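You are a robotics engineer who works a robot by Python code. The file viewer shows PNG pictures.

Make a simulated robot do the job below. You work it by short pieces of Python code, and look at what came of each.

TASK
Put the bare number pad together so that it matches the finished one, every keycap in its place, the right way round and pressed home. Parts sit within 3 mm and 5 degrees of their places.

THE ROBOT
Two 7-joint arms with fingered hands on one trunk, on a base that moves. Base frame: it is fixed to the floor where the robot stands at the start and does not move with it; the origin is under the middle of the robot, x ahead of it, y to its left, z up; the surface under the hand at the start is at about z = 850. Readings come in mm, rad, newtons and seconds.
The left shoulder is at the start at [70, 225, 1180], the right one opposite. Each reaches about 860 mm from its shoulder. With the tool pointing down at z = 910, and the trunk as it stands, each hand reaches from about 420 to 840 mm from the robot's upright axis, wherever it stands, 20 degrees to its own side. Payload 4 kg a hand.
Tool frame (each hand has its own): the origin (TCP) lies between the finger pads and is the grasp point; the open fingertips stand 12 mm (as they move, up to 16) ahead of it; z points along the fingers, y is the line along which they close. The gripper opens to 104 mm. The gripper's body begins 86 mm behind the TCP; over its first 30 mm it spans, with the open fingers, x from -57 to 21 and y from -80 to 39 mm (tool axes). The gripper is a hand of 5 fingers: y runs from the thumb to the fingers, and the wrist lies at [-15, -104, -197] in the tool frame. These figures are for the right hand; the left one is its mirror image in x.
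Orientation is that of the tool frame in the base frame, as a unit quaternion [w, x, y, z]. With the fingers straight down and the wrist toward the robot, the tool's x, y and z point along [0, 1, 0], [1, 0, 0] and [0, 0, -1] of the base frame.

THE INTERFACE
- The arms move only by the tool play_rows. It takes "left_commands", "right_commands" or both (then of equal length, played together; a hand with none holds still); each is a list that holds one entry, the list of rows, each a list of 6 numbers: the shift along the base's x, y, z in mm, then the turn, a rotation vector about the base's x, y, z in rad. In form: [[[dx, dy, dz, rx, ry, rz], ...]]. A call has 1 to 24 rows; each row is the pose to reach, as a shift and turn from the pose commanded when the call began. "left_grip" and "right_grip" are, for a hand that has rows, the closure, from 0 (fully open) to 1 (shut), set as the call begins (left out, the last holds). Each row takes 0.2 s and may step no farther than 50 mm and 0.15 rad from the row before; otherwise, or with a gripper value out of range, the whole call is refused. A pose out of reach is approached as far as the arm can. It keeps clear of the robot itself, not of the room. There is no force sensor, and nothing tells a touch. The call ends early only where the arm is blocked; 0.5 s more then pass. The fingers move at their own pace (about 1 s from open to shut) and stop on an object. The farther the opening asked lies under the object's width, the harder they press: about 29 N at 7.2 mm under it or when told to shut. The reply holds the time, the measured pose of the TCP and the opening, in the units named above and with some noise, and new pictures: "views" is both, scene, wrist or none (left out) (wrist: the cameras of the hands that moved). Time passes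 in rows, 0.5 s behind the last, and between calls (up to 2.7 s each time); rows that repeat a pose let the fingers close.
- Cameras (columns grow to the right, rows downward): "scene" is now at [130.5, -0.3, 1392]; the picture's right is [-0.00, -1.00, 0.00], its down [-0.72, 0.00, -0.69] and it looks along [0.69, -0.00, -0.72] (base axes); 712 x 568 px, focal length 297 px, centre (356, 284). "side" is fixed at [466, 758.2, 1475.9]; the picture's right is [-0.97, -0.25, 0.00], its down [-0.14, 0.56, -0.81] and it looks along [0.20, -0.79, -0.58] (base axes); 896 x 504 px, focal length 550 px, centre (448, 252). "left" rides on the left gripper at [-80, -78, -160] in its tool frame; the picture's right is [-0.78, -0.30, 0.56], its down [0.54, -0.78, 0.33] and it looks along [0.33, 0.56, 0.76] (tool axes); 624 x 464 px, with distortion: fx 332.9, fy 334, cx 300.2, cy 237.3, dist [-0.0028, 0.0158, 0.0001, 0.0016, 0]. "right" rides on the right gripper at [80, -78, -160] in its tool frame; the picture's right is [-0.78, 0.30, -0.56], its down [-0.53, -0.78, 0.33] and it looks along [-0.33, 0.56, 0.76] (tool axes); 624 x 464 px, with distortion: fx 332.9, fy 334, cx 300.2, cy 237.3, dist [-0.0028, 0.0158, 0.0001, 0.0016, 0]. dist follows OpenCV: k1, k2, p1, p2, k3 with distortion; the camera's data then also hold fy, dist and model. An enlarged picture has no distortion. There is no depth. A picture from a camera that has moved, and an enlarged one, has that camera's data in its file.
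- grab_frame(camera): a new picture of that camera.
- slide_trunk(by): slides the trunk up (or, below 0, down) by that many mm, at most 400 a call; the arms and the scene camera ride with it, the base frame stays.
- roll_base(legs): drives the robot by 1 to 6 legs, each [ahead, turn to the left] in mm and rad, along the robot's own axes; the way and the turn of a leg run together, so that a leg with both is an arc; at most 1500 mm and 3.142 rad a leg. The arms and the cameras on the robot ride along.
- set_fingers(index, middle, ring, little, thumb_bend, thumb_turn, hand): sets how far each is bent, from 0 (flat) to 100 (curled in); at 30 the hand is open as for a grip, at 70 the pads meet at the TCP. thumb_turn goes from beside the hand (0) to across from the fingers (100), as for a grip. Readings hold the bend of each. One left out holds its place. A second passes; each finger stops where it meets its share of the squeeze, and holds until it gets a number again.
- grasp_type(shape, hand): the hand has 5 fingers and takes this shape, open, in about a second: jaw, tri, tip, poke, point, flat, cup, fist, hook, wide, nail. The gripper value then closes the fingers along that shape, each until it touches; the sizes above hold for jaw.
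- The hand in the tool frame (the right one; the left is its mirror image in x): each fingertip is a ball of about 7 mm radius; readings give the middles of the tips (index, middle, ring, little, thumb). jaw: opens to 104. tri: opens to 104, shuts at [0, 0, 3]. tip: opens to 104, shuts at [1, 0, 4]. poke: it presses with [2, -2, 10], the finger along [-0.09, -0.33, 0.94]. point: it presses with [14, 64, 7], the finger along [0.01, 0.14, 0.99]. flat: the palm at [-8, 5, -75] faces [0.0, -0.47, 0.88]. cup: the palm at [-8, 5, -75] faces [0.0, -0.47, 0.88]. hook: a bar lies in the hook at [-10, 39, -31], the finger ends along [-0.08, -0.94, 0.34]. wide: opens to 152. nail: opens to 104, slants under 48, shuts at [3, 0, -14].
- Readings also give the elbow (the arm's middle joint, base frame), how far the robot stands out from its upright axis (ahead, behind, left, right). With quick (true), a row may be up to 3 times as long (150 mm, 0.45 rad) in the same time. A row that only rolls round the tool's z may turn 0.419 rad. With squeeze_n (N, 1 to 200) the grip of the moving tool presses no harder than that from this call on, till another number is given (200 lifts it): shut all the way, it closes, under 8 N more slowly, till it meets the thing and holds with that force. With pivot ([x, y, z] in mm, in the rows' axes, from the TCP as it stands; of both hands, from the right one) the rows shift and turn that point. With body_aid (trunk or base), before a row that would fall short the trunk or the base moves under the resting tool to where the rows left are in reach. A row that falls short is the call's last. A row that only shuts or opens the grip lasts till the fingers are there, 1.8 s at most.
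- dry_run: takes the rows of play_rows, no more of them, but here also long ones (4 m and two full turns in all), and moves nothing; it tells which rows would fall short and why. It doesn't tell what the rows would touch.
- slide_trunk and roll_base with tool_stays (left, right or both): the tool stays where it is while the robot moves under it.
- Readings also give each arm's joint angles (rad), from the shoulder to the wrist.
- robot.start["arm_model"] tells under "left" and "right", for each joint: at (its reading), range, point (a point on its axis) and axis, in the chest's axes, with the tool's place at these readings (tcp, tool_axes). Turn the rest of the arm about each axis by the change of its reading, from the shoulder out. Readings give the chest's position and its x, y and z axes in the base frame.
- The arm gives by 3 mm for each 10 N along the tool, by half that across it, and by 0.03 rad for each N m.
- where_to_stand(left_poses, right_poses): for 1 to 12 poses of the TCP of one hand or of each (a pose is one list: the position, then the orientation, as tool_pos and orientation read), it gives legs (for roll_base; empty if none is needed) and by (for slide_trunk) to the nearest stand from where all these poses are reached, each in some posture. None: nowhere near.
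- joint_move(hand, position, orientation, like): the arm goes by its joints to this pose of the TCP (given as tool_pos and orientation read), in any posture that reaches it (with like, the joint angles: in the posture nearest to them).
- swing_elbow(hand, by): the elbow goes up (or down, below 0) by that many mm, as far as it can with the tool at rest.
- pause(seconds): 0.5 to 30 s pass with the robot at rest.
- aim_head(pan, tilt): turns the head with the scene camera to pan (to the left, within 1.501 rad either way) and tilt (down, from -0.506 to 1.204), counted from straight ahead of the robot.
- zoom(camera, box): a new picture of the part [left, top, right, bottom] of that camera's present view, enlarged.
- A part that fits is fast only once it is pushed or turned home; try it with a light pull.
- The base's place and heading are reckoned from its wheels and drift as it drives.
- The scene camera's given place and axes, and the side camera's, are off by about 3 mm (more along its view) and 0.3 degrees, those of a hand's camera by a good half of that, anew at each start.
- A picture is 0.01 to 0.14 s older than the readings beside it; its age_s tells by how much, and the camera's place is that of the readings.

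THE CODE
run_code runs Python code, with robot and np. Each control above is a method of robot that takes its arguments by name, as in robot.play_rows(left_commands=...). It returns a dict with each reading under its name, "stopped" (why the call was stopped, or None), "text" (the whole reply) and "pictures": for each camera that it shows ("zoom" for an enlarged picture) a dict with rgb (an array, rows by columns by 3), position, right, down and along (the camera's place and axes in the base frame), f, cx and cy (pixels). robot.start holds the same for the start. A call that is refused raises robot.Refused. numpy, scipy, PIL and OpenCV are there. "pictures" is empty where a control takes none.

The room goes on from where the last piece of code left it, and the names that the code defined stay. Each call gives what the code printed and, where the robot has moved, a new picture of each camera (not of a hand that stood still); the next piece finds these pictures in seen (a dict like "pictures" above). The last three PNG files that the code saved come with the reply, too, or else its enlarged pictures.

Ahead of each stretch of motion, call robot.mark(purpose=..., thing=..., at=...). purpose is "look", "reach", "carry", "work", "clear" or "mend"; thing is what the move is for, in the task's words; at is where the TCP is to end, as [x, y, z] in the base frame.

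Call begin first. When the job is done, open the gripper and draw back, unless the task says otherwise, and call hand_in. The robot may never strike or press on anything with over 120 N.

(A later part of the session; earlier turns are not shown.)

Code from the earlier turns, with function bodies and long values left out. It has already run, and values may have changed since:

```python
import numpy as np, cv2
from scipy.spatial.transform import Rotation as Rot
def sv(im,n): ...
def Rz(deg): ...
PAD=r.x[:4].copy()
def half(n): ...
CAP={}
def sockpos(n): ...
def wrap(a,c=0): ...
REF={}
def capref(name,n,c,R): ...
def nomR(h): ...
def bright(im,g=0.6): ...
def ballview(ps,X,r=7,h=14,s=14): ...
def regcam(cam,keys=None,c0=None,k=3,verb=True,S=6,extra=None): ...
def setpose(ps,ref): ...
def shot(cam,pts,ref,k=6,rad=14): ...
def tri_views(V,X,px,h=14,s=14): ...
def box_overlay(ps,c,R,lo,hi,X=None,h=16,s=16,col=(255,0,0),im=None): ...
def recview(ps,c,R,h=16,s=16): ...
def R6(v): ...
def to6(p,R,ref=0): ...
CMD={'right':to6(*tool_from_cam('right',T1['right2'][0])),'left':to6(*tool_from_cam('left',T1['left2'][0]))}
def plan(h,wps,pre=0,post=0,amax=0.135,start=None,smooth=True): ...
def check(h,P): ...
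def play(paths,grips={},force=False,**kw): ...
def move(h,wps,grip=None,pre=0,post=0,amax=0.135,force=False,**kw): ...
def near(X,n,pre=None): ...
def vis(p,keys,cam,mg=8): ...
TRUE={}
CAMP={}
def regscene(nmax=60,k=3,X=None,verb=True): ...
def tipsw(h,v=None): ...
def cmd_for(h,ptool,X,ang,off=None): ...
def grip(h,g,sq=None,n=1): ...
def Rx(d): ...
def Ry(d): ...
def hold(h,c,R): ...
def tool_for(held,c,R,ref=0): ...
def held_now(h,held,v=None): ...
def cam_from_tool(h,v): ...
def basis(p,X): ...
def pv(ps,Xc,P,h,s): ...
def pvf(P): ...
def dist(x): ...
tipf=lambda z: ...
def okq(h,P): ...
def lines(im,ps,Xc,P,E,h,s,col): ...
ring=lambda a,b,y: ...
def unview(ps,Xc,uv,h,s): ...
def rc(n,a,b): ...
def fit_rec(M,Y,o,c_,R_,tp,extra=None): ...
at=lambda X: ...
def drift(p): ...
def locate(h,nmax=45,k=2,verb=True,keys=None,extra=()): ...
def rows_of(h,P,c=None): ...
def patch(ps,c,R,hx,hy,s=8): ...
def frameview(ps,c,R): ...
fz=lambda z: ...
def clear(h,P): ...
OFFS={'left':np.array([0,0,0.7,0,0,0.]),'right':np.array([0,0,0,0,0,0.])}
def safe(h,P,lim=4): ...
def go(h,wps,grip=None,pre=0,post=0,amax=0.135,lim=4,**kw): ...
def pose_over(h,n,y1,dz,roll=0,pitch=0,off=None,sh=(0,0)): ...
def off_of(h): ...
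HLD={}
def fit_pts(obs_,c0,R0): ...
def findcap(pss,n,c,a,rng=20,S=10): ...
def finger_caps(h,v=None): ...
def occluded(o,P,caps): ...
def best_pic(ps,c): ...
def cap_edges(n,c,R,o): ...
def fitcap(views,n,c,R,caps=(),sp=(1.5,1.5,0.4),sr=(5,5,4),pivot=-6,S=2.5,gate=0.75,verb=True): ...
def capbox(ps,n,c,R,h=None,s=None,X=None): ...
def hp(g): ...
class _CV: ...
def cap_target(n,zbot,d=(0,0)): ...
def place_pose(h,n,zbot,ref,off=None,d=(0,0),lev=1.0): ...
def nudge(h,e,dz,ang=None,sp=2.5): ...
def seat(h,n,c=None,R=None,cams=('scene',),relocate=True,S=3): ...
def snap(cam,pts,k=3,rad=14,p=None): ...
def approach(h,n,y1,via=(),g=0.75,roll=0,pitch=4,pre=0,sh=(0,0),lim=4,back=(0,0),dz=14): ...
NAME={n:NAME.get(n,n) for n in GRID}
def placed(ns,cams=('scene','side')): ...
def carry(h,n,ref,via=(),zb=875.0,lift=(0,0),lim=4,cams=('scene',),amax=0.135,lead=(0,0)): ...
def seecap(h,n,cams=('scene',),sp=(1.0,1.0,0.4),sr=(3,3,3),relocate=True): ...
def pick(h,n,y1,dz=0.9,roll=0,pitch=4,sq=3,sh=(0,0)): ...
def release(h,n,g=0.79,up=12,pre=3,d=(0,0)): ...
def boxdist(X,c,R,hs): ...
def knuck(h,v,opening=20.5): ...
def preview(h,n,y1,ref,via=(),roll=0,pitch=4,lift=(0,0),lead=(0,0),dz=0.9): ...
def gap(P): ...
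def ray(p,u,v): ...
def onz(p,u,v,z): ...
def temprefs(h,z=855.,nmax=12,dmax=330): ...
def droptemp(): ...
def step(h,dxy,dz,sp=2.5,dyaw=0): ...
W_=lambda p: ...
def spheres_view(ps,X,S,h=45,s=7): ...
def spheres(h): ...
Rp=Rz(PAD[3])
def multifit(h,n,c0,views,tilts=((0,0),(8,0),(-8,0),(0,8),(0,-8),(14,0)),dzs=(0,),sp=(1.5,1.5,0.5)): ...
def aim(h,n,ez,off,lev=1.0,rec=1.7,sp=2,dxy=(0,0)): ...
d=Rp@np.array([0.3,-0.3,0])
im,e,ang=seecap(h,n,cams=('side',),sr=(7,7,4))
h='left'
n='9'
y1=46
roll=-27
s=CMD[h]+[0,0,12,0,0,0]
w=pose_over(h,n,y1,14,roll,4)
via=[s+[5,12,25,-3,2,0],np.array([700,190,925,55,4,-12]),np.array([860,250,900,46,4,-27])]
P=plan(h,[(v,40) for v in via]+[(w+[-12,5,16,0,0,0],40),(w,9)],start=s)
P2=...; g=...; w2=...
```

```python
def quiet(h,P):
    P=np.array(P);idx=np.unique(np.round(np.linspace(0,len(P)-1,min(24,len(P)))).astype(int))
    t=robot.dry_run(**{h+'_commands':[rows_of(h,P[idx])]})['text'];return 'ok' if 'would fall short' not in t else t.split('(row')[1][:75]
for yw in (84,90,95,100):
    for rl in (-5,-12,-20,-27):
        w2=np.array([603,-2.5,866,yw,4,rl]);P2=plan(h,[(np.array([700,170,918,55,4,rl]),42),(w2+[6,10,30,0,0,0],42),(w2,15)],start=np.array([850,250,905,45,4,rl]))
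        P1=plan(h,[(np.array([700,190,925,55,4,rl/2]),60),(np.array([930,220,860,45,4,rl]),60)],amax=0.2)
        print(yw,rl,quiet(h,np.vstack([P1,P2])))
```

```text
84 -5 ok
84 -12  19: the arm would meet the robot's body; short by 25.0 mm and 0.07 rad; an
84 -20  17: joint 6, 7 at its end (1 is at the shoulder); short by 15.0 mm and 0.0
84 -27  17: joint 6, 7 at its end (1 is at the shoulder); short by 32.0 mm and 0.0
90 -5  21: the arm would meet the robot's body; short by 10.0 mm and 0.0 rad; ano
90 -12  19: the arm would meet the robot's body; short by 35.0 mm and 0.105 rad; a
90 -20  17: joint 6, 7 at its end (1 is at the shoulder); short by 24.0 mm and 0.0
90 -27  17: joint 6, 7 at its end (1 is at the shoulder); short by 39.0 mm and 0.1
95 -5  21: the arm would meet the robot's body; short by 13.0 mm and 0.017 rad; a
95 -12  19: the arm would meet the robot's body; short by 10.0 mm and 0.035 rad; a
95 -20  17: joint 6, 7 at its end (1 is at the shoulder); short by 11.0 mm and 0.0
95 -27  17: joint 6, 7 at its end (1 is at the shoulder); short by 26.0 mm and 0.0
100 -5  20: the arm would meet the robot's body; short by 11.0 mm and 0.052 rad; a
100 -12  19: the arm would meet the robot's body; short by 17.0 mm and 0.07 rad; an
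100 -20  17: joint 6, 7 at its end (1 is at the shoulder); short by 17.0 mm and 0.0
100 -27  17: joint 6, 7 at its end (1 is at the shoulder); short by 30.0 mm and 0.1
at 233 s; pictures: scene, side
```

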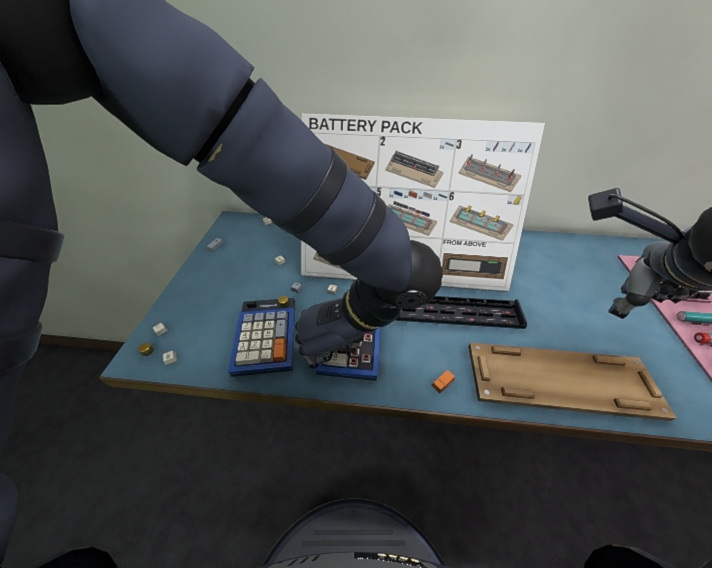

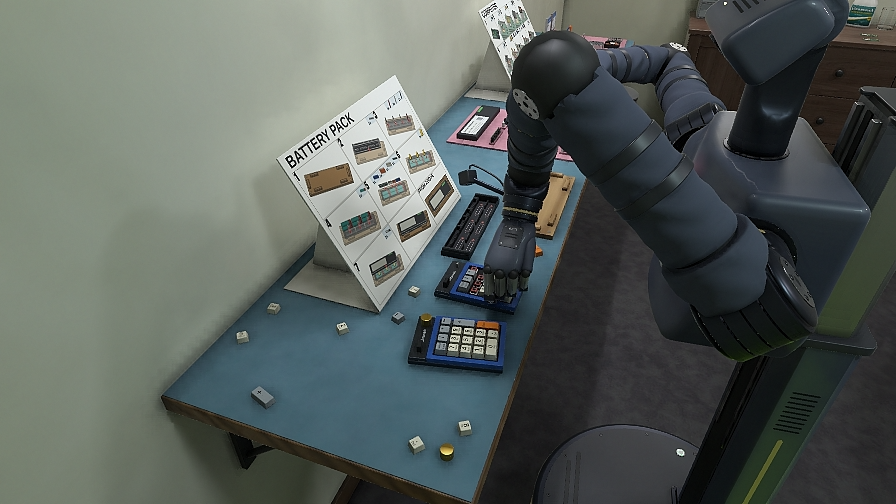

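```python
release(h,'1')
w=pose_over(h,n,y1,14,roll,4,off=np.array([-0.3,0.3,0.2,0,0,-0.1]),sh=(0,0));print(w)
OFFS['left']=np.array([0.3,0.3,0.2,0,0,-0.1])
im=approach(h,n,y1,via=via,g=0.79,roll=roll,back=(-12,5));sv(im,'z1.png');sv(placed('1',('scene',)),'z2.png');print(clear(h,TRUE[h]))
```

```text
left n 5 cmd [562.16  36.99 878.95  83.75  -1.95  -0.42] read-cmd [-1.86  2.31  1.95  0.4  -0.2  -0.15] w 22.8 tips [-2.1, 19.6, -13.5] [-2.0, -19.9, -14.7] chest z 1075.1
[947.87 219.16 859.03  46.     4.   -26.9 ]
left n 17 cmd [947.27 219.16 859.03  46.     4.   -26.9 ] read-cmd [-1.27  2.94  1.87  0.04 -0.13 -0.15] w 22.8 tips [-2.1, 19.6, -13.5] [-2.0, -19.9, -14.7] chest z 1076.1
left true [946.29 220.37 860.01  46.     3.6  -27.05] true-cmd [-0.97  1.2   0.98  0.   -0.4  -0.15]
fit 9 d [-0.33 -0.3  -0.    0.   -0.03  0.12] views [('left', 0.95, 33, 31)]
balls [array([-6.13, 20.38, 15.11]), array([  0.94, -18.47,  13.65])]
fit 1 d [ 0.02 -0.22 -0.19 -0.21 -0.08  0.31] views [('scene', 0.91, 36, 34)]
  seat 1 [ 0.01 -0.18] z 876.41 ang [-0.21 -0.08  0.31]
{'poster': (26, 'cam', 0), 'wall': (7, 'pip', 0), 'table': (-12, 'tknuck', 0)}
at 239 s; pictures: scene, left, side, z1.png, z2.png
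```

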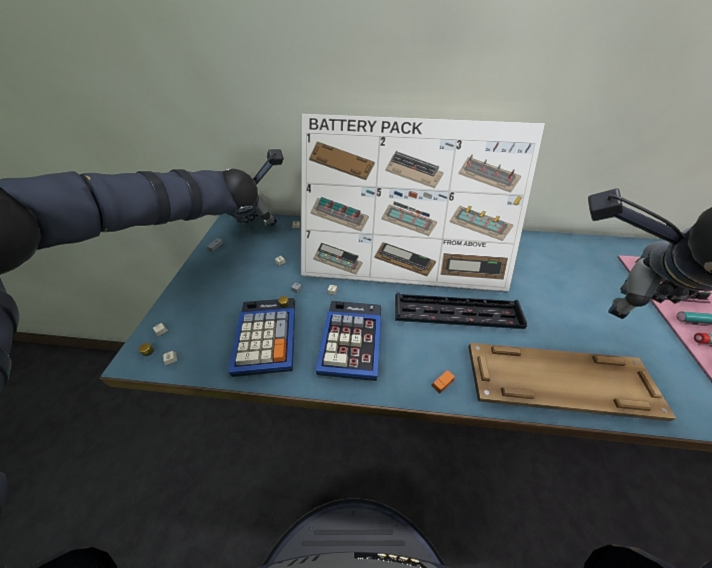

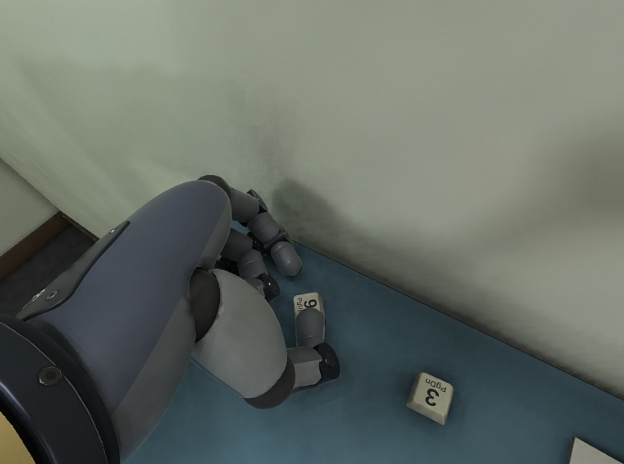

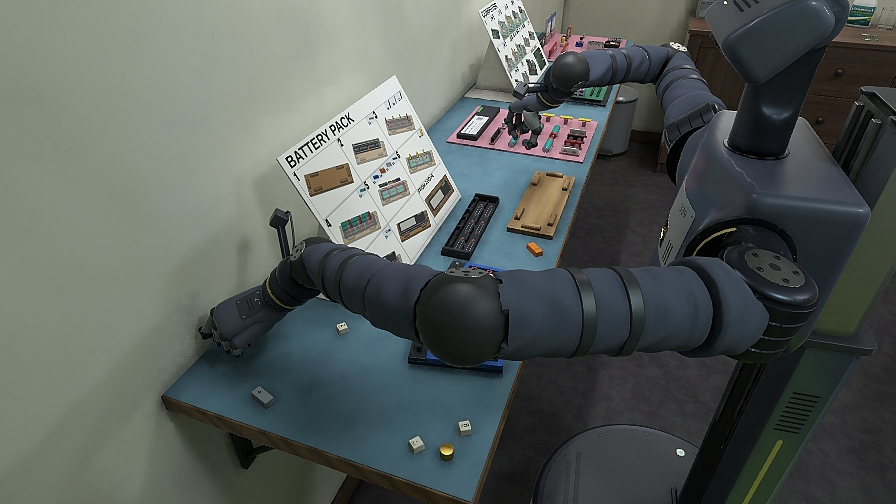

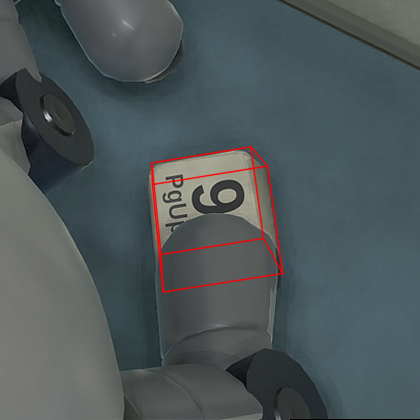

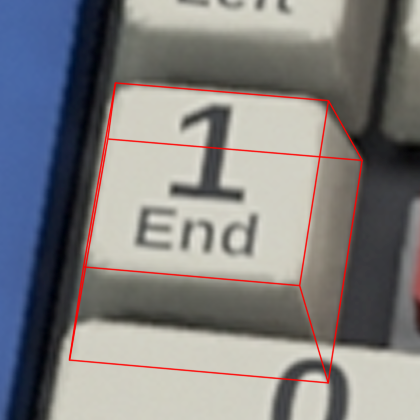

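```python
capref('K1','1',cap_target('1',865.5),Rz(PAD[3]))
print(temprefs(h,z=848.))
a0=pick(h,n,44.5,dz=0.6,roll=roll);sv(a0,'z1.png');droptemp();print(clear(h,TRUE[h]),np.degrees(Rot.from_matrix(held_now(h,HLD[h])[1]).as_rotvec()))
```

```text
4
left n 3 cmd [948.52 218.14 844.84  44.5    4.4  -26.85] read-cmd [-2.52  2.76  1.56  0.13 -0.11  0.27] w 22.8 tips [-2.1, 19.6, -13.5] [-2.0, -19.9, -14.7] chest z 1076.1
left n 1 cmd [948.52 218.14 844.84  44.5    4.4  -26.85] read-cmd [-2.62  2.46  1.66  0.21 -0.24  0.22] w 13.9 tips [-3.0, 12.4, -13.8] [-3.7, -16.0, -15.8] chest z 1076.1
left true [946.96 218.95 845.38  44.78   3.34 -26.22] true-cmd [-1.56  0.81  0.54  0.28 -1.06  0.64]
fit 9 d [-0.62 -0.61  0.    0.13 -0.88  2.81] views [('left', 0.8, 23, 22)]
balls [array([-0.7 , 14.06,  0.68]), array([  2.62, -14.22,   1.13])]
held [ -2.1   -1.65 -14.38]
{'poster': (27, 'cam', 0), 'wall': (5, 'pip', 0), 'table': (-26, 'tknuck', 0)} [ -0.3   -0.87 -52.42]
at 241 s; pictures: scene, left, side, z1.png
```

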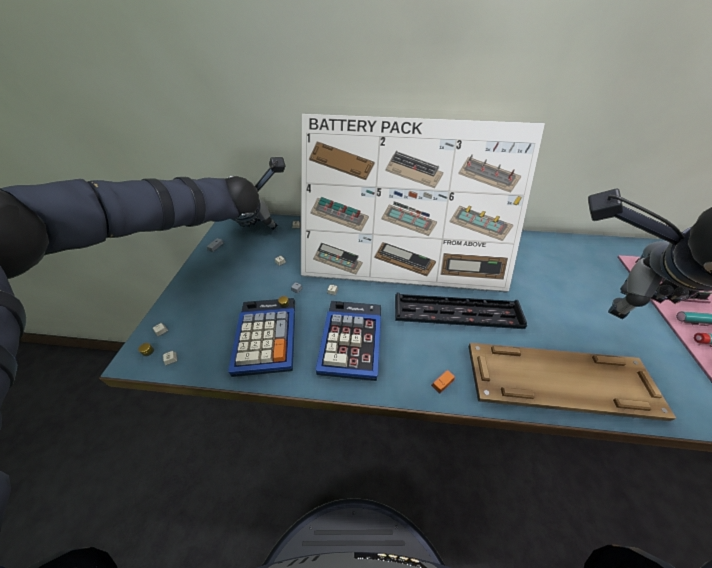

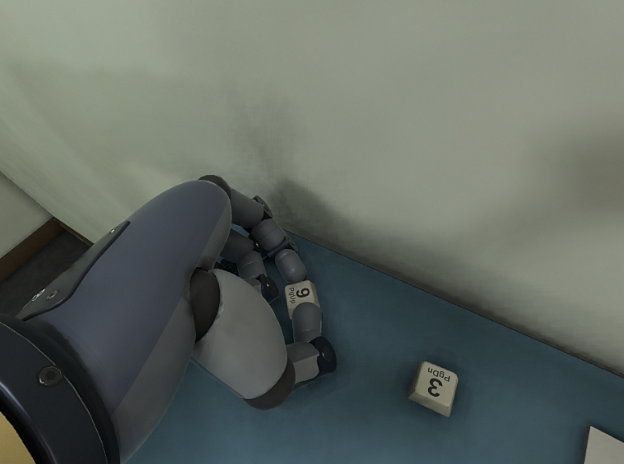

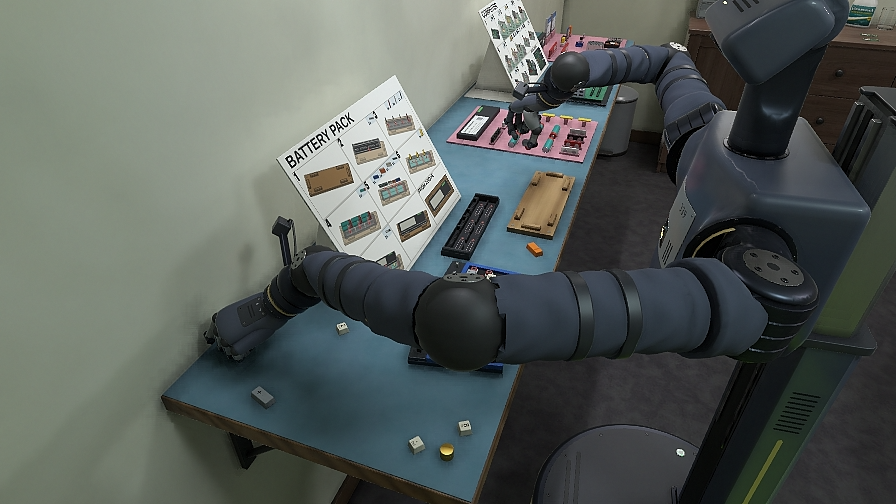

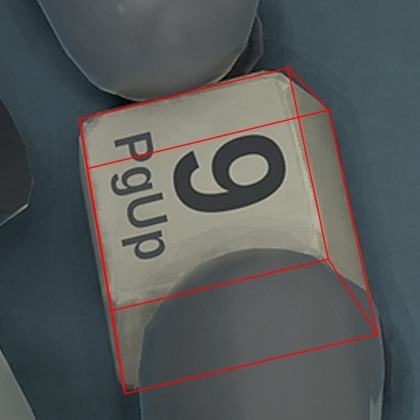

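```python
r=robot.grab_frame(camera='left');print(list(r.keys()));print(r['text'][:900])
r=robot.dry_run(left_commands=[[[0,0,0,0,0,0]]]);print(r['text'][:600],list(r.keys()))
T=tipsw(h);pr=shot(h,T,CAMP[h][0],5,16);c,R=held_now(h,HLD[h]);pc=shot('scene',[c],CAMP['scene'][0],6,30)
sv(np.hstack([ballview(pr,t,7,15,14) for t in T]+[capbox(pc,n,c,R,h=30)]),'z1.png')
```

```text
['stopped', 'text', 'taken', 'pictures']
taken
every row is in reach
left fingertips at the last pose, as now bent (base frame): [[951.0, 231.0, 861.0], [920.0, 237.0, 887.0], [905.0, 248.0, 886.0], [895.0, 256.0, 887.0], [931.0, 212.0, 861.0]] ['stopped', 'text', 'every row is in reach', 'left fingertips at the last pose, as now bent (base frame)', 'pictures']
at 241 s; pictures: scene, side, z1.png
```

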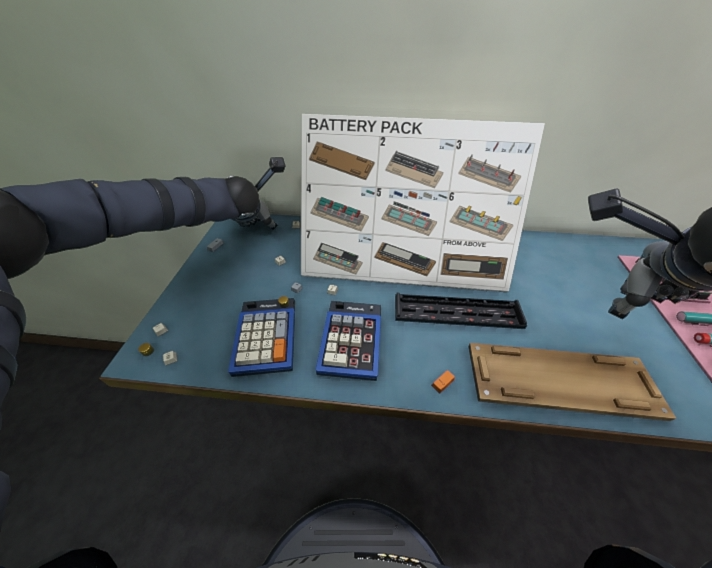

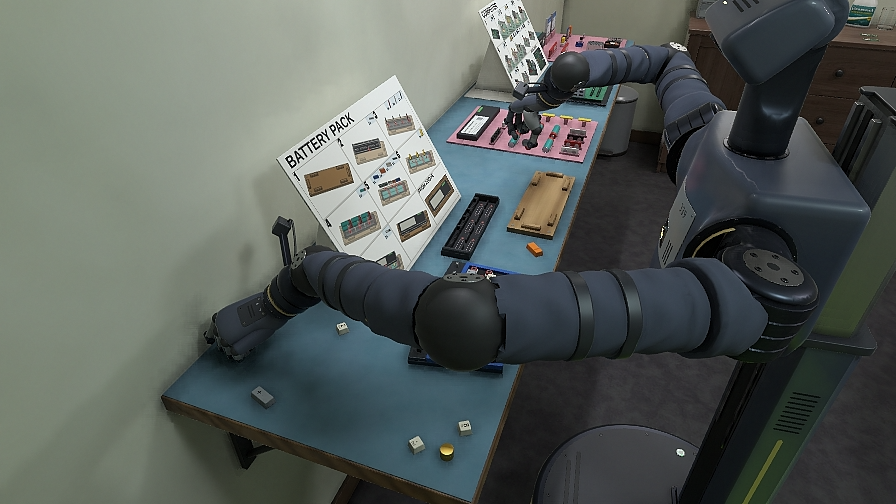

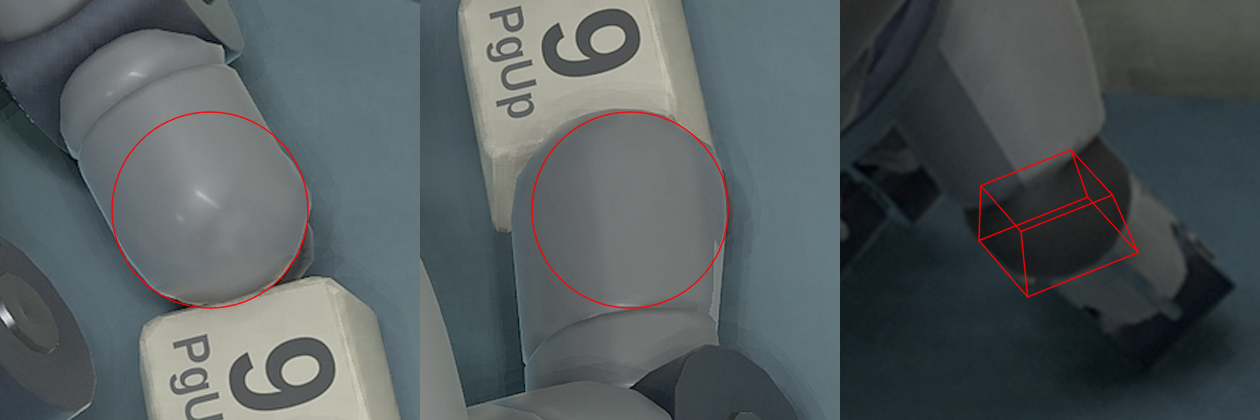

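```python
s=CMD[h].copy();w=s.copy();w[:2]=[806,241]
robot.mark(purpose='carry',thing='keycap 9',at=w[:3].round().tolist())
go(h,[(s+[-1,0,4.5,0,0,0],4.5),(s+[-14,3,5,0,0,0],14),(w+[14,-2,5,0,0,0],32),(w+[0,0,4,0,0,0],14),(w+[0,0,0.2,0,0,0],4)],lim=3)
locate(h,verb=True);c,R=held_now(h,HLD[h]);regscene(30,verb=False)
V={h:shot(h,[c],CAMP[h][0],5,16),'side':shot('side',[c],CAMP['side'][0],6,16)}
out=fitcap(V,n,c,R,finger_caps(h),(2,2,0.6),(4,4,6),S=3.5,gate=0.65)
if out: c,R=out
print(c,np.degrees(Rot.from_matrix(R).as_rotvec()),[R.T@(t-c) for t in tipsw(h)]);sv(np.hstack([capbox(V[k],n,c,R) for k in V]),'z1.png')
```

```text
left n 10 cmd [806.   241.   845.04  44.5    4.4  -26.85] read-cmd [-1.4   1.7   2.66  0.12 -0.17  0.13] w 12.3 tips [-3.0, 12.4, -13.8] [-3.4, -15.2, -15.3] chest z 1076.3
reg n=2 in=2 med=0.00 [-0.53 -0.83  0.18] [-0.07  0.   -0.18] out: []
left true [805.04 240.6  846.86  44.49   4.18 -26.69] true-cmd [-0.96 -0.4   1.82 -0.01 -0.22  0.17]
fit 9 d [ 0.27  0.   -0.01  0.01  0.79  2.96] views [('left', 0.87, 23, 22)]
[800.16 241.73 860.49] [  0.68  -0.89 -49.79] [array([-0.34, 14.1 ,  0.68]), array([  1.41, -13.49,   0.63])]
at 244 s; pictures: scene, left, side, z1.png
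```

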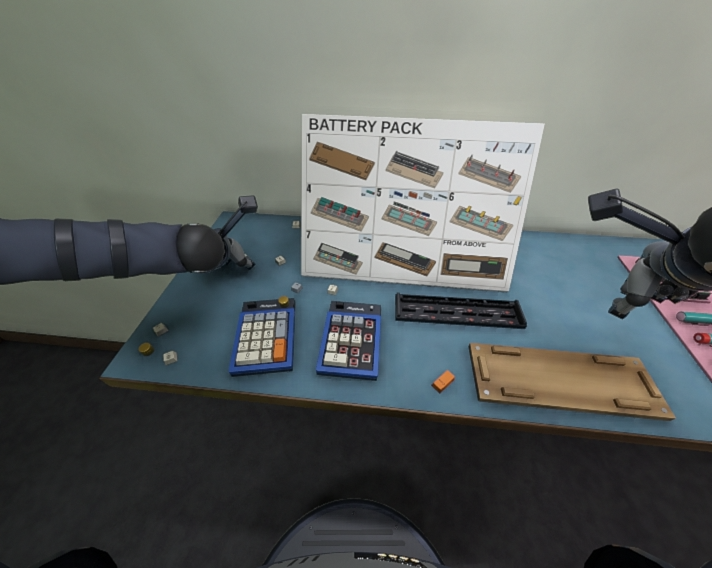

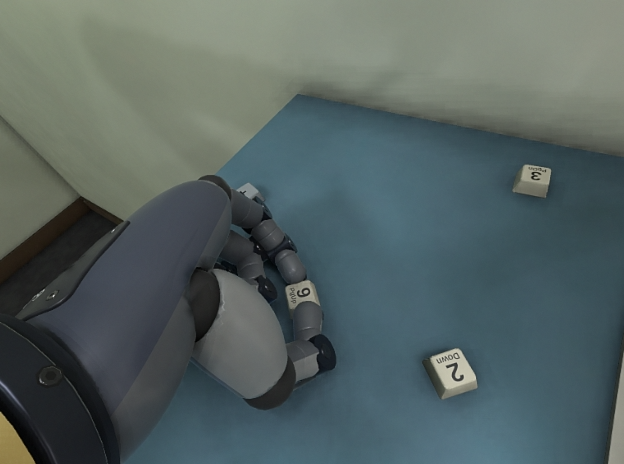

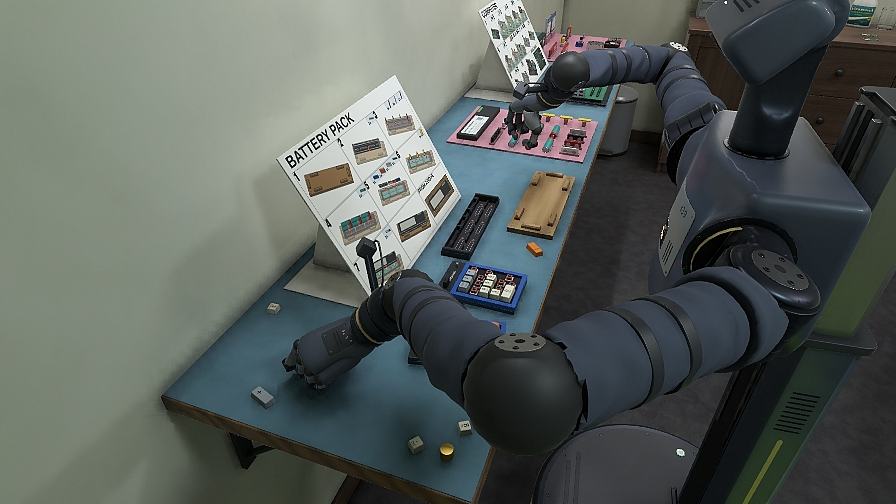

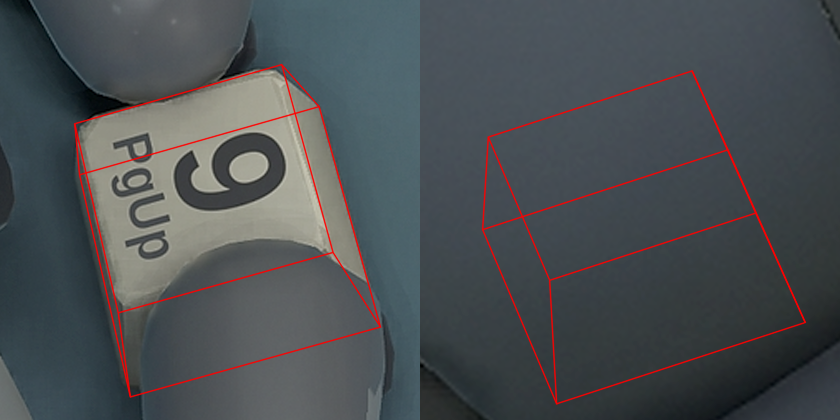

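```python
CAP['9']=np.array([c[0],c[1],859.0,np.degrees(np.arctan2(R[1,0],R[0,0]))]);print(CAP['9']);y1=CAP['9'][3]+90
off=np.array([-0.5,0.1,0.8,0,0,0]);wps=[(pose_over(h,n,44.5+(y1-44.5)*t,2.2+1.0*t,-27*(1-t),4,off),20) for t in (0.25,0.5,0.75,1)]
robot.mark(purpose='reach',thing='keycap 9',at=wps[-1][0][:3].round().tolist())
go(h,[(CMD[h]-[0,0,1,0,0,0],2)]+[(CMD[h]-[0,0,1,0,0,0],2)]*2+wps,grip=0.77)
def refit(h,n,cams=('side','scene')):
    locate(h,verb=True,extra=[CAP[n][:3]]);c=CAP[n][:3].copy();R=Rz(CAP[n][3])
    if 'scene' in cams: regscene(30,verb=False)
    V={h:shot(h,[c],CAMP[h][0],4,18),**{k:shot(k,[c],CAMP[k][0],6,18) for k in cams}}
    out=fitcap(V,n,c,R,finger_caps(h),(2,2,0.05),(0.2,0.2,6),S=4,gate=0.7)
    if out: c,R=out;CAP[n]=np.array([*c,wrap(np.degrees(np.arctan2(R[1,0],R[0,0])),CAP[n][3])])
    print(CAP[n],'balls',[R.T@(t-c) for t in tipsw(h)]);return np.hstack([capbox(V[k],n,c,R,h=24) for k in V])
sv(refit(h,n),'z1.png')
```

```text
[800.16 241.73 859.   -49.79]
left n 7 cmd [800.77 245.65 847.35  40.21   4.     0.  ] read-cmd [-1.97  2.85  1.65  0.1  -0.16 -0.12] w 23.7 tips [-1.8, 18.9, -12.6] [-2.4, -20.4, -15.0] chest z 1074.5
reg n=2 in=2 med=0.01 [-2.05 -1.78  0.35] [-0.11  0.12 -0.26] out: []
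left true [800.31 246.03 848.4   40.17   3.57  -0.06] true-cmd [-0.46  0.38  1.04 -0.04 -0.43 -0.06]
fit 9 d [-0.04  0.85 -0.    0.01  0.05  0.21] views [('left', 0.97, 54, 38)]
[800.79 242.31 859.   -49.58] balls [array([-1.28, 20.13,  3.15]), array([ -0.86, -19.25,   3.1 ])]
at 245 s; pictures: scene, left, side, z1.png
```

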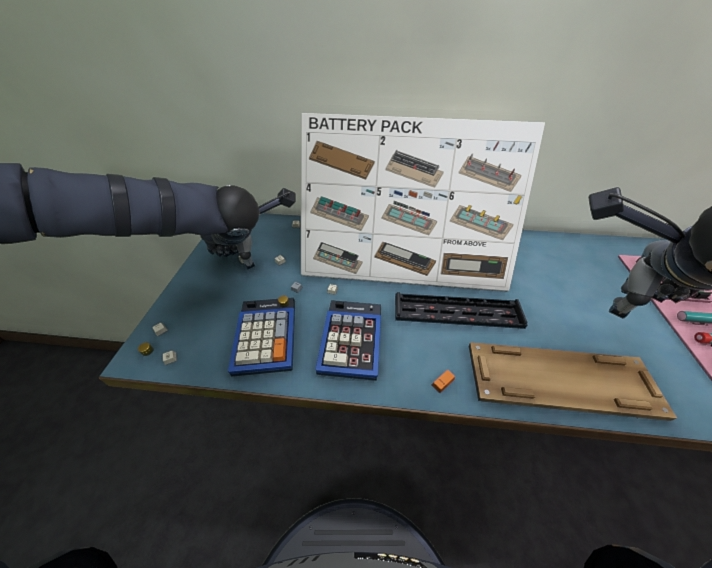

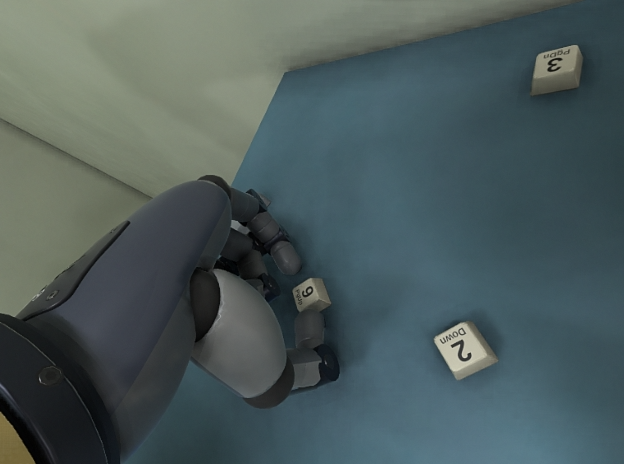

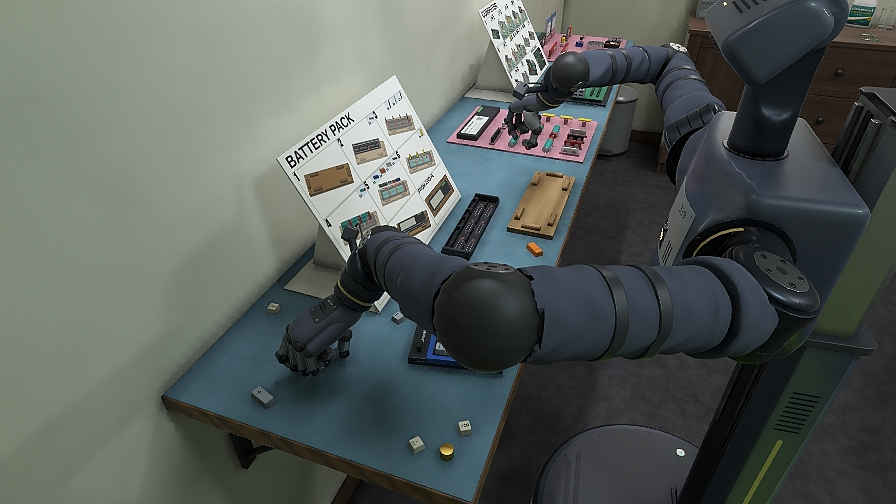

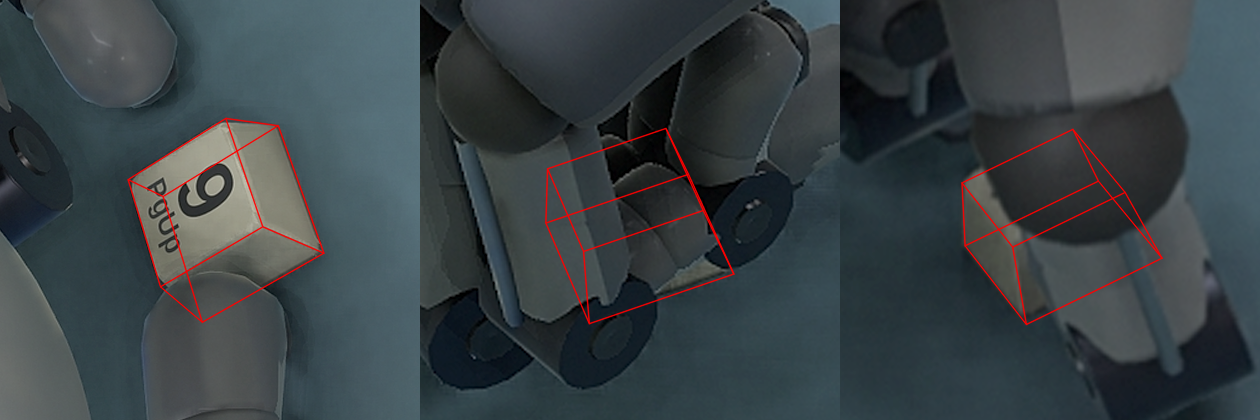

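```python
def close_on(h,n,sq=3):
    REF.pop('C'+n,None);grip(h,1,sq);locate(h,verb=False,extra=[CAP[n][:3]])
    c=CAP[n][:3].copy();R=Rz(CAP[n][3]);ps=shot(h,[c],CAMP[h][0],4 if sum(half(n)) else 5,16+sum(half(n)))
    out=fitcap({h:ps},n,c,R,finger_caps(h),(1.5,1.5,0.2),(1.5,1.5,3),S=3.5,gate=0.7)
    if out is not None: c,R=out
    print('balls',[R.T@(t-c) for t in tipsw(h)]);HLD[h]=hold(h,c,R);print('held',HLD[h][0]);return capbox(ps,n,c,R)
g=pose_over(h,n,CAP[n][3]+90,1.0,0,4,np.array([-0.5,0.3,1.2,0,-0.2,0]));print(g-CMD[h])
move(h,[(g,2.5)]);sv(close_on(h,n),'z1.png')
```

```text
[ 0.61  0.38 -2.6   0.21  0.2   0.  ]
left n 2 cmd [801.39 246.03 844.75  40.42   4.2    0.  ] read-cmd [-2.49  3.47  2.55 -0.11 -0.36 -0.12] w 23.7 tips [-1.8, 18.9, -12.6] [-2.4, -20.4, -15.0] chest z 1074.5
left n 1 cmd [801.39 246.03 844.75  40.42   4.2    0.  ] read-cmd [-2.29  3.37  2.55 -0.11 -0.36 -0.12] w 12.5 tips [-3.1, 12.0, -14.1] [-3.2, -16.0, -15.0] chest z 1074.5
left true [800.6  246.78 846.28  40.17   3.68  -0.04] true-cmd [-0.79  0.75  1.53 -0.24 -0.52 -0.04]
fit 9 d [-0.52  0.58 -0.01  0.    1.23 -1.31] views [('left', 0.89, 41, 35)]
balls [array([-0.35, 13.23,  2.14]), array([  0.28, -14.76,   1.25])]
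held [ -3.16  -1.34 -12.81]
at 247 s; pictures: scene, left, side, z1.png
```

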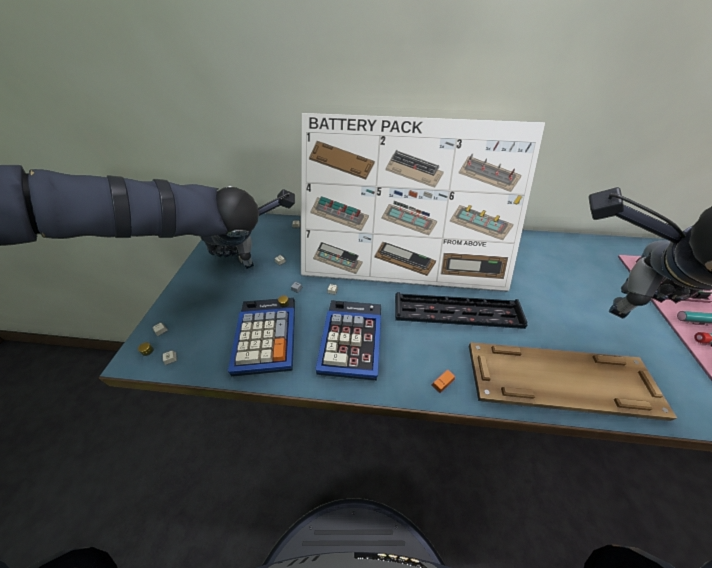

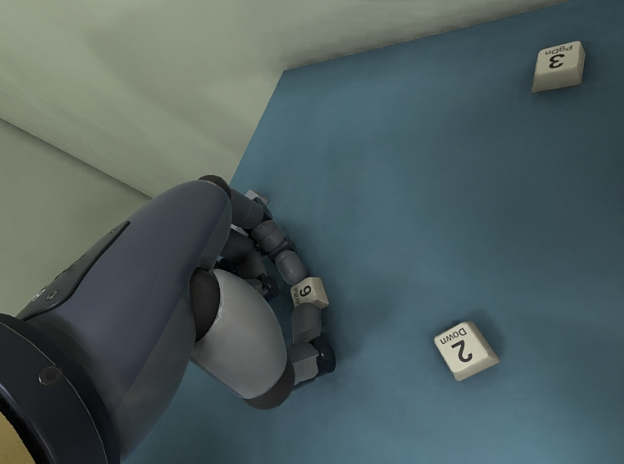

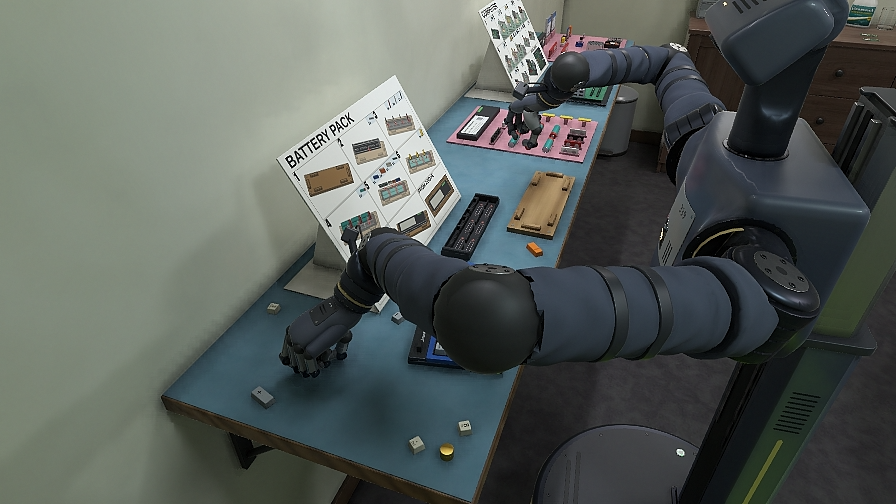

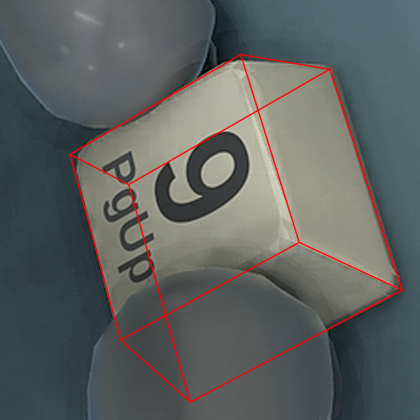

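```python
def carry(h,n,ref,via=(),zb=874.5,lift=(0,0),lim=4,cams=('side',),amax=0.135,lead=(0,0),pre=2):
    w=place_pose(h,n,zb,ref,OFFS[h]);robot.mark(purpose='carry',thing='keycap '+NAME[n],at=(w[:3]-[0,0,7]).round().tolist());s=CMD[h].copy()
    go(h,[(s+[0,0,10,0,0,0],5),(s+[*lift,32,0,0,0],24)]+[(v,40) for v in via]+[(w+[*lead,22,0,0,0],40),(w+[0,0,6,0,0,0],16),(w,4)],lim=lim,amax=amax,pre=pre)
    o=seecap(h,n,cams);print(HLD[h][0],'balls',[Rz(PAD[3]).T@(t-sockpos(n)) for t in tipsw(h)]);return o
OFFS['left']=np.array([0.2,0.6,1.0,0,0,-0.1])
im,e,ang=carry(h,n,84,via=[np.array([745,200,908,48,4,0]),np.array([670,110,912,62,4,0])],lift=(-6,-3),lead=(6,10));sv(im,'z1.png')
```

```text
left n 18 cmd [596.81  -3.75 871.73  85.06   3.67  -1.18] read-cmd [-2.61  1.15  0.67  0.28 -0.06 -0.17] w 9.9 tips [-3.3, 11.9, -12.6] [-3.0, -14.9, -14.9] chest z 1076.2
left true [596.43  -3.27 871.03  85.14   3.63  -1.25] true-cmd [-0.38  0.48 -0.71  0.09 -0.04 -0.07]
shift in hand [ 1.09 -0.19 -0.16]
fit 9 d [ 0.07 -0.01  0.03  0.23 -0.43  0.11] views [('left', 0.95, 41, 36)]
stem tip vs socket [ 0.84 -0.18  1.39] angles [ 1.05 -1.49  0.48]
[ -4.26  -1.59 -12.68] balls [array([-0.7 , 13.06, 13.14]), array([ -0.47, -13.83,  13.74])]
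at 251 s; pictures: scene, left, side, z1.png
```

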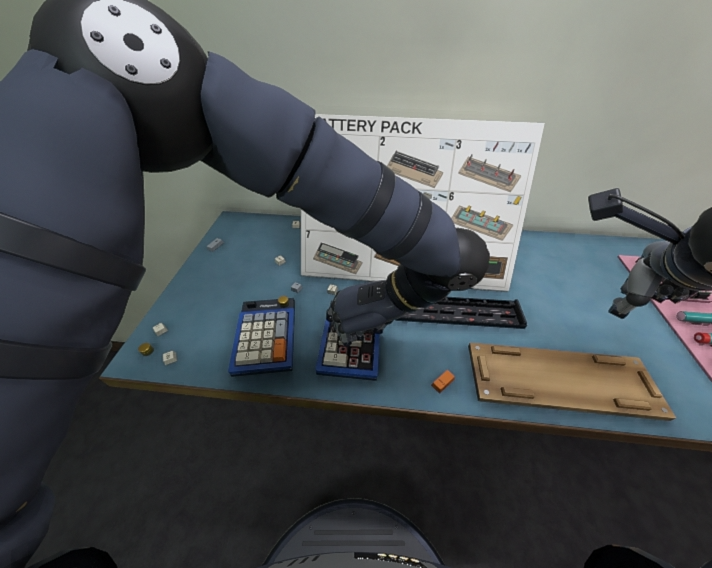

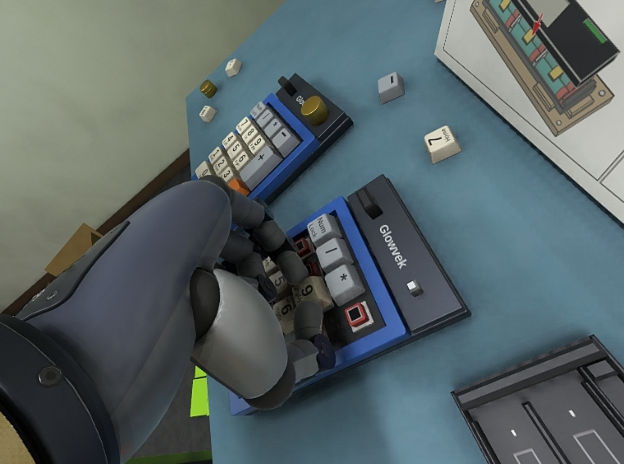

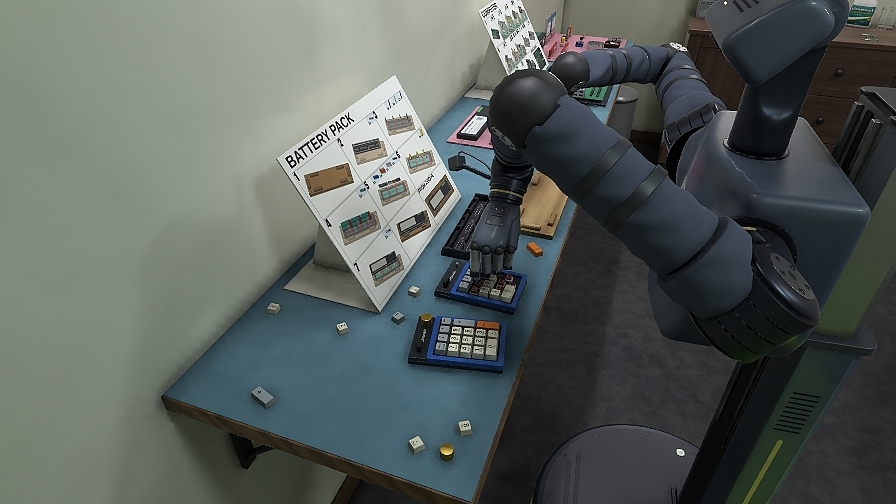

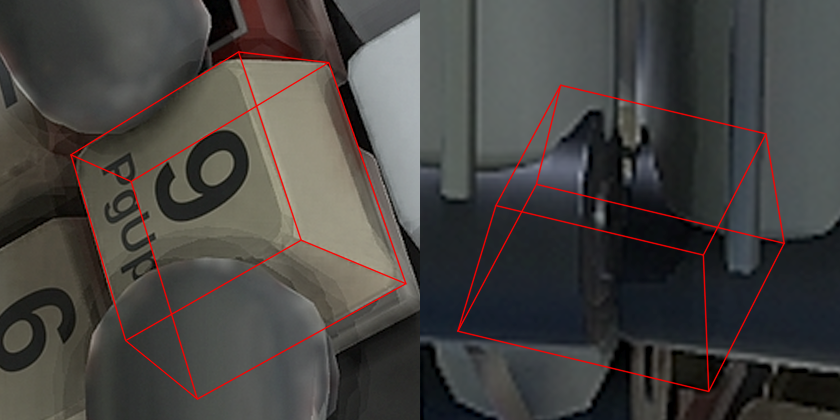

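```python
def look(h,n,cams=('side',),sr=(5,5,4)):
    im,e,ang=seecap(h,n,cams,sr=sr);print(HLD[h][0],'balls',[Rz(PAD[3]).T@(t-sockpos(n)) for t in tipsw(h)]);sv(im,'z1.png');return e,ang
step(h,(-0.8,0),-2.6,1.4);e,ang=look(h,n)
```

```text
left n 2 cmd [596.01  -3.66 869.13  85.06   3.67  -1.18] read-cmd [-1.01  0.76  1.77  0.28 -0.06 -0.05] w 9.9 tips [-3.3, 11.9, -12.6] [-3.0, -14.9, -14.9] chest z 1076.2
left true [596.75  -3.29 869.15  85.12   3.61  -1.23] true-cmd [ 0.74  0.37  0.01  0.06 -0.06 -0.06]
shift in hand [-0.02  0.01 -0.01]
fit 9 d [-0.01  0.01 -0.01  0.05  0.14  0.03] views [('left', 0.95, 39, 37)]
stem tip vs socket [ 1.01 -0.14 -0.52] angles [ 1.11 -0.77  1.  ]
[ -4.25  -1.58 -12.65] balls [array([-0.36, 13.08, 11.26]), array([ -0.15, -13.81,  11.86])]
at 252 s; pictures: scene, side, z1.png
```

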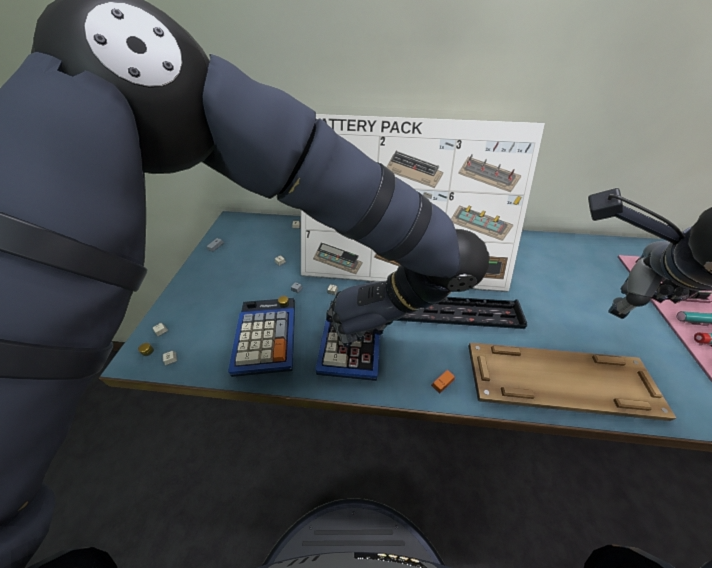

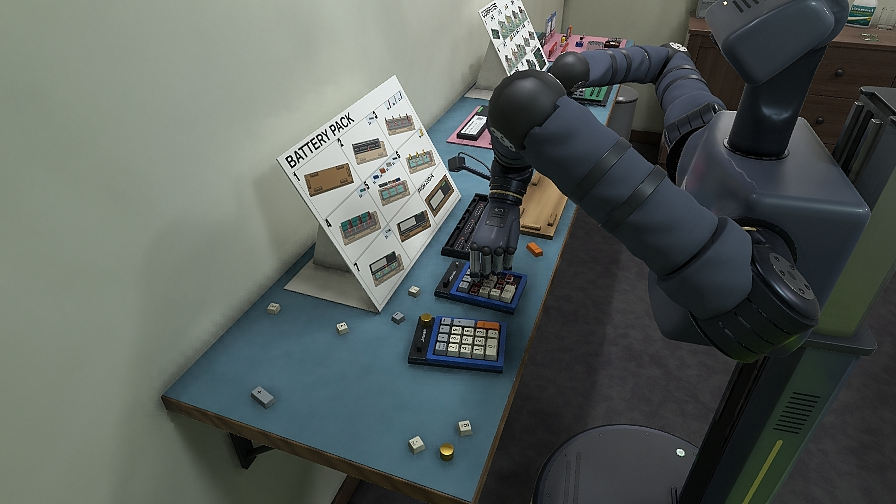

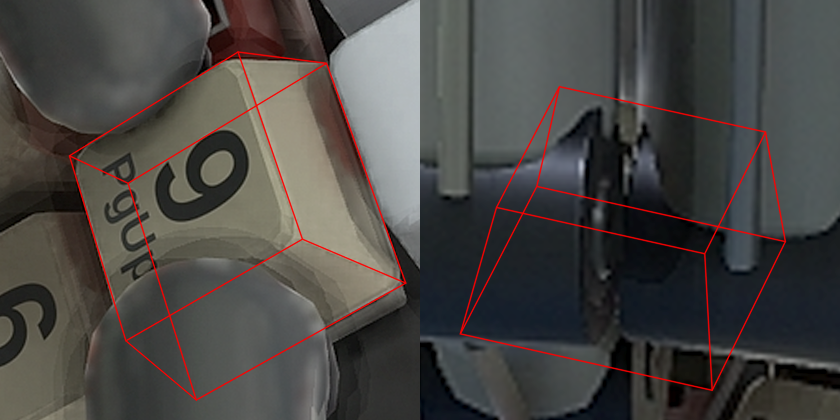

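```python
def sink(h,dxy,dz,dyaw=0,first=-0.5,sp=2.0):
    s=CMD[h].copy();d=Rz(PAD[3])@np.array([dxy[0],dxy[1],0]);w=s+[d[0],d[1],0,dyaw,0,0]
    move(h,[(w+[0,0,first,0,0,0],2),(w+[0,0,dz,0,0,0],sp)])
sink(h,(-0.7,0),-4.2);e,ang=look(h,n)
```

```text
left n 3 cmd [595.31  -3.59 864.93  85.06   3.67  -1.18] read-cmd [-2.01  2.99  1.07  0.28 -0.06 -0.05] w 9.9 tips [-3.3, 11.9, -12.6] [-3.0, -14.9, -14.9] chest z 1076.2
left true [596.14  -2.9  866.01  85.1    3.62  -1.19] true-cmd [ 0.83  0.69  1.08  0.05 -0.05 -0.02]
shift in hand [-0.04 -0.04 -0.04]
fit 9 d [-0.04  0.01 -0.01 -0.01  0.37  0.29] views [('left', 0.94, 39, 28)]
stem tip vs socket [ 0.01  0.15 -3.71] angles [1.1  0.92 1.33]
[ -4.21  -1.62 -12.59] balls [array([-1.  , 13.41,  8.12]), array([ -0.79, -13.49,   8.72])]
at 253 s; pictures: scene, left, side, z1.png
```

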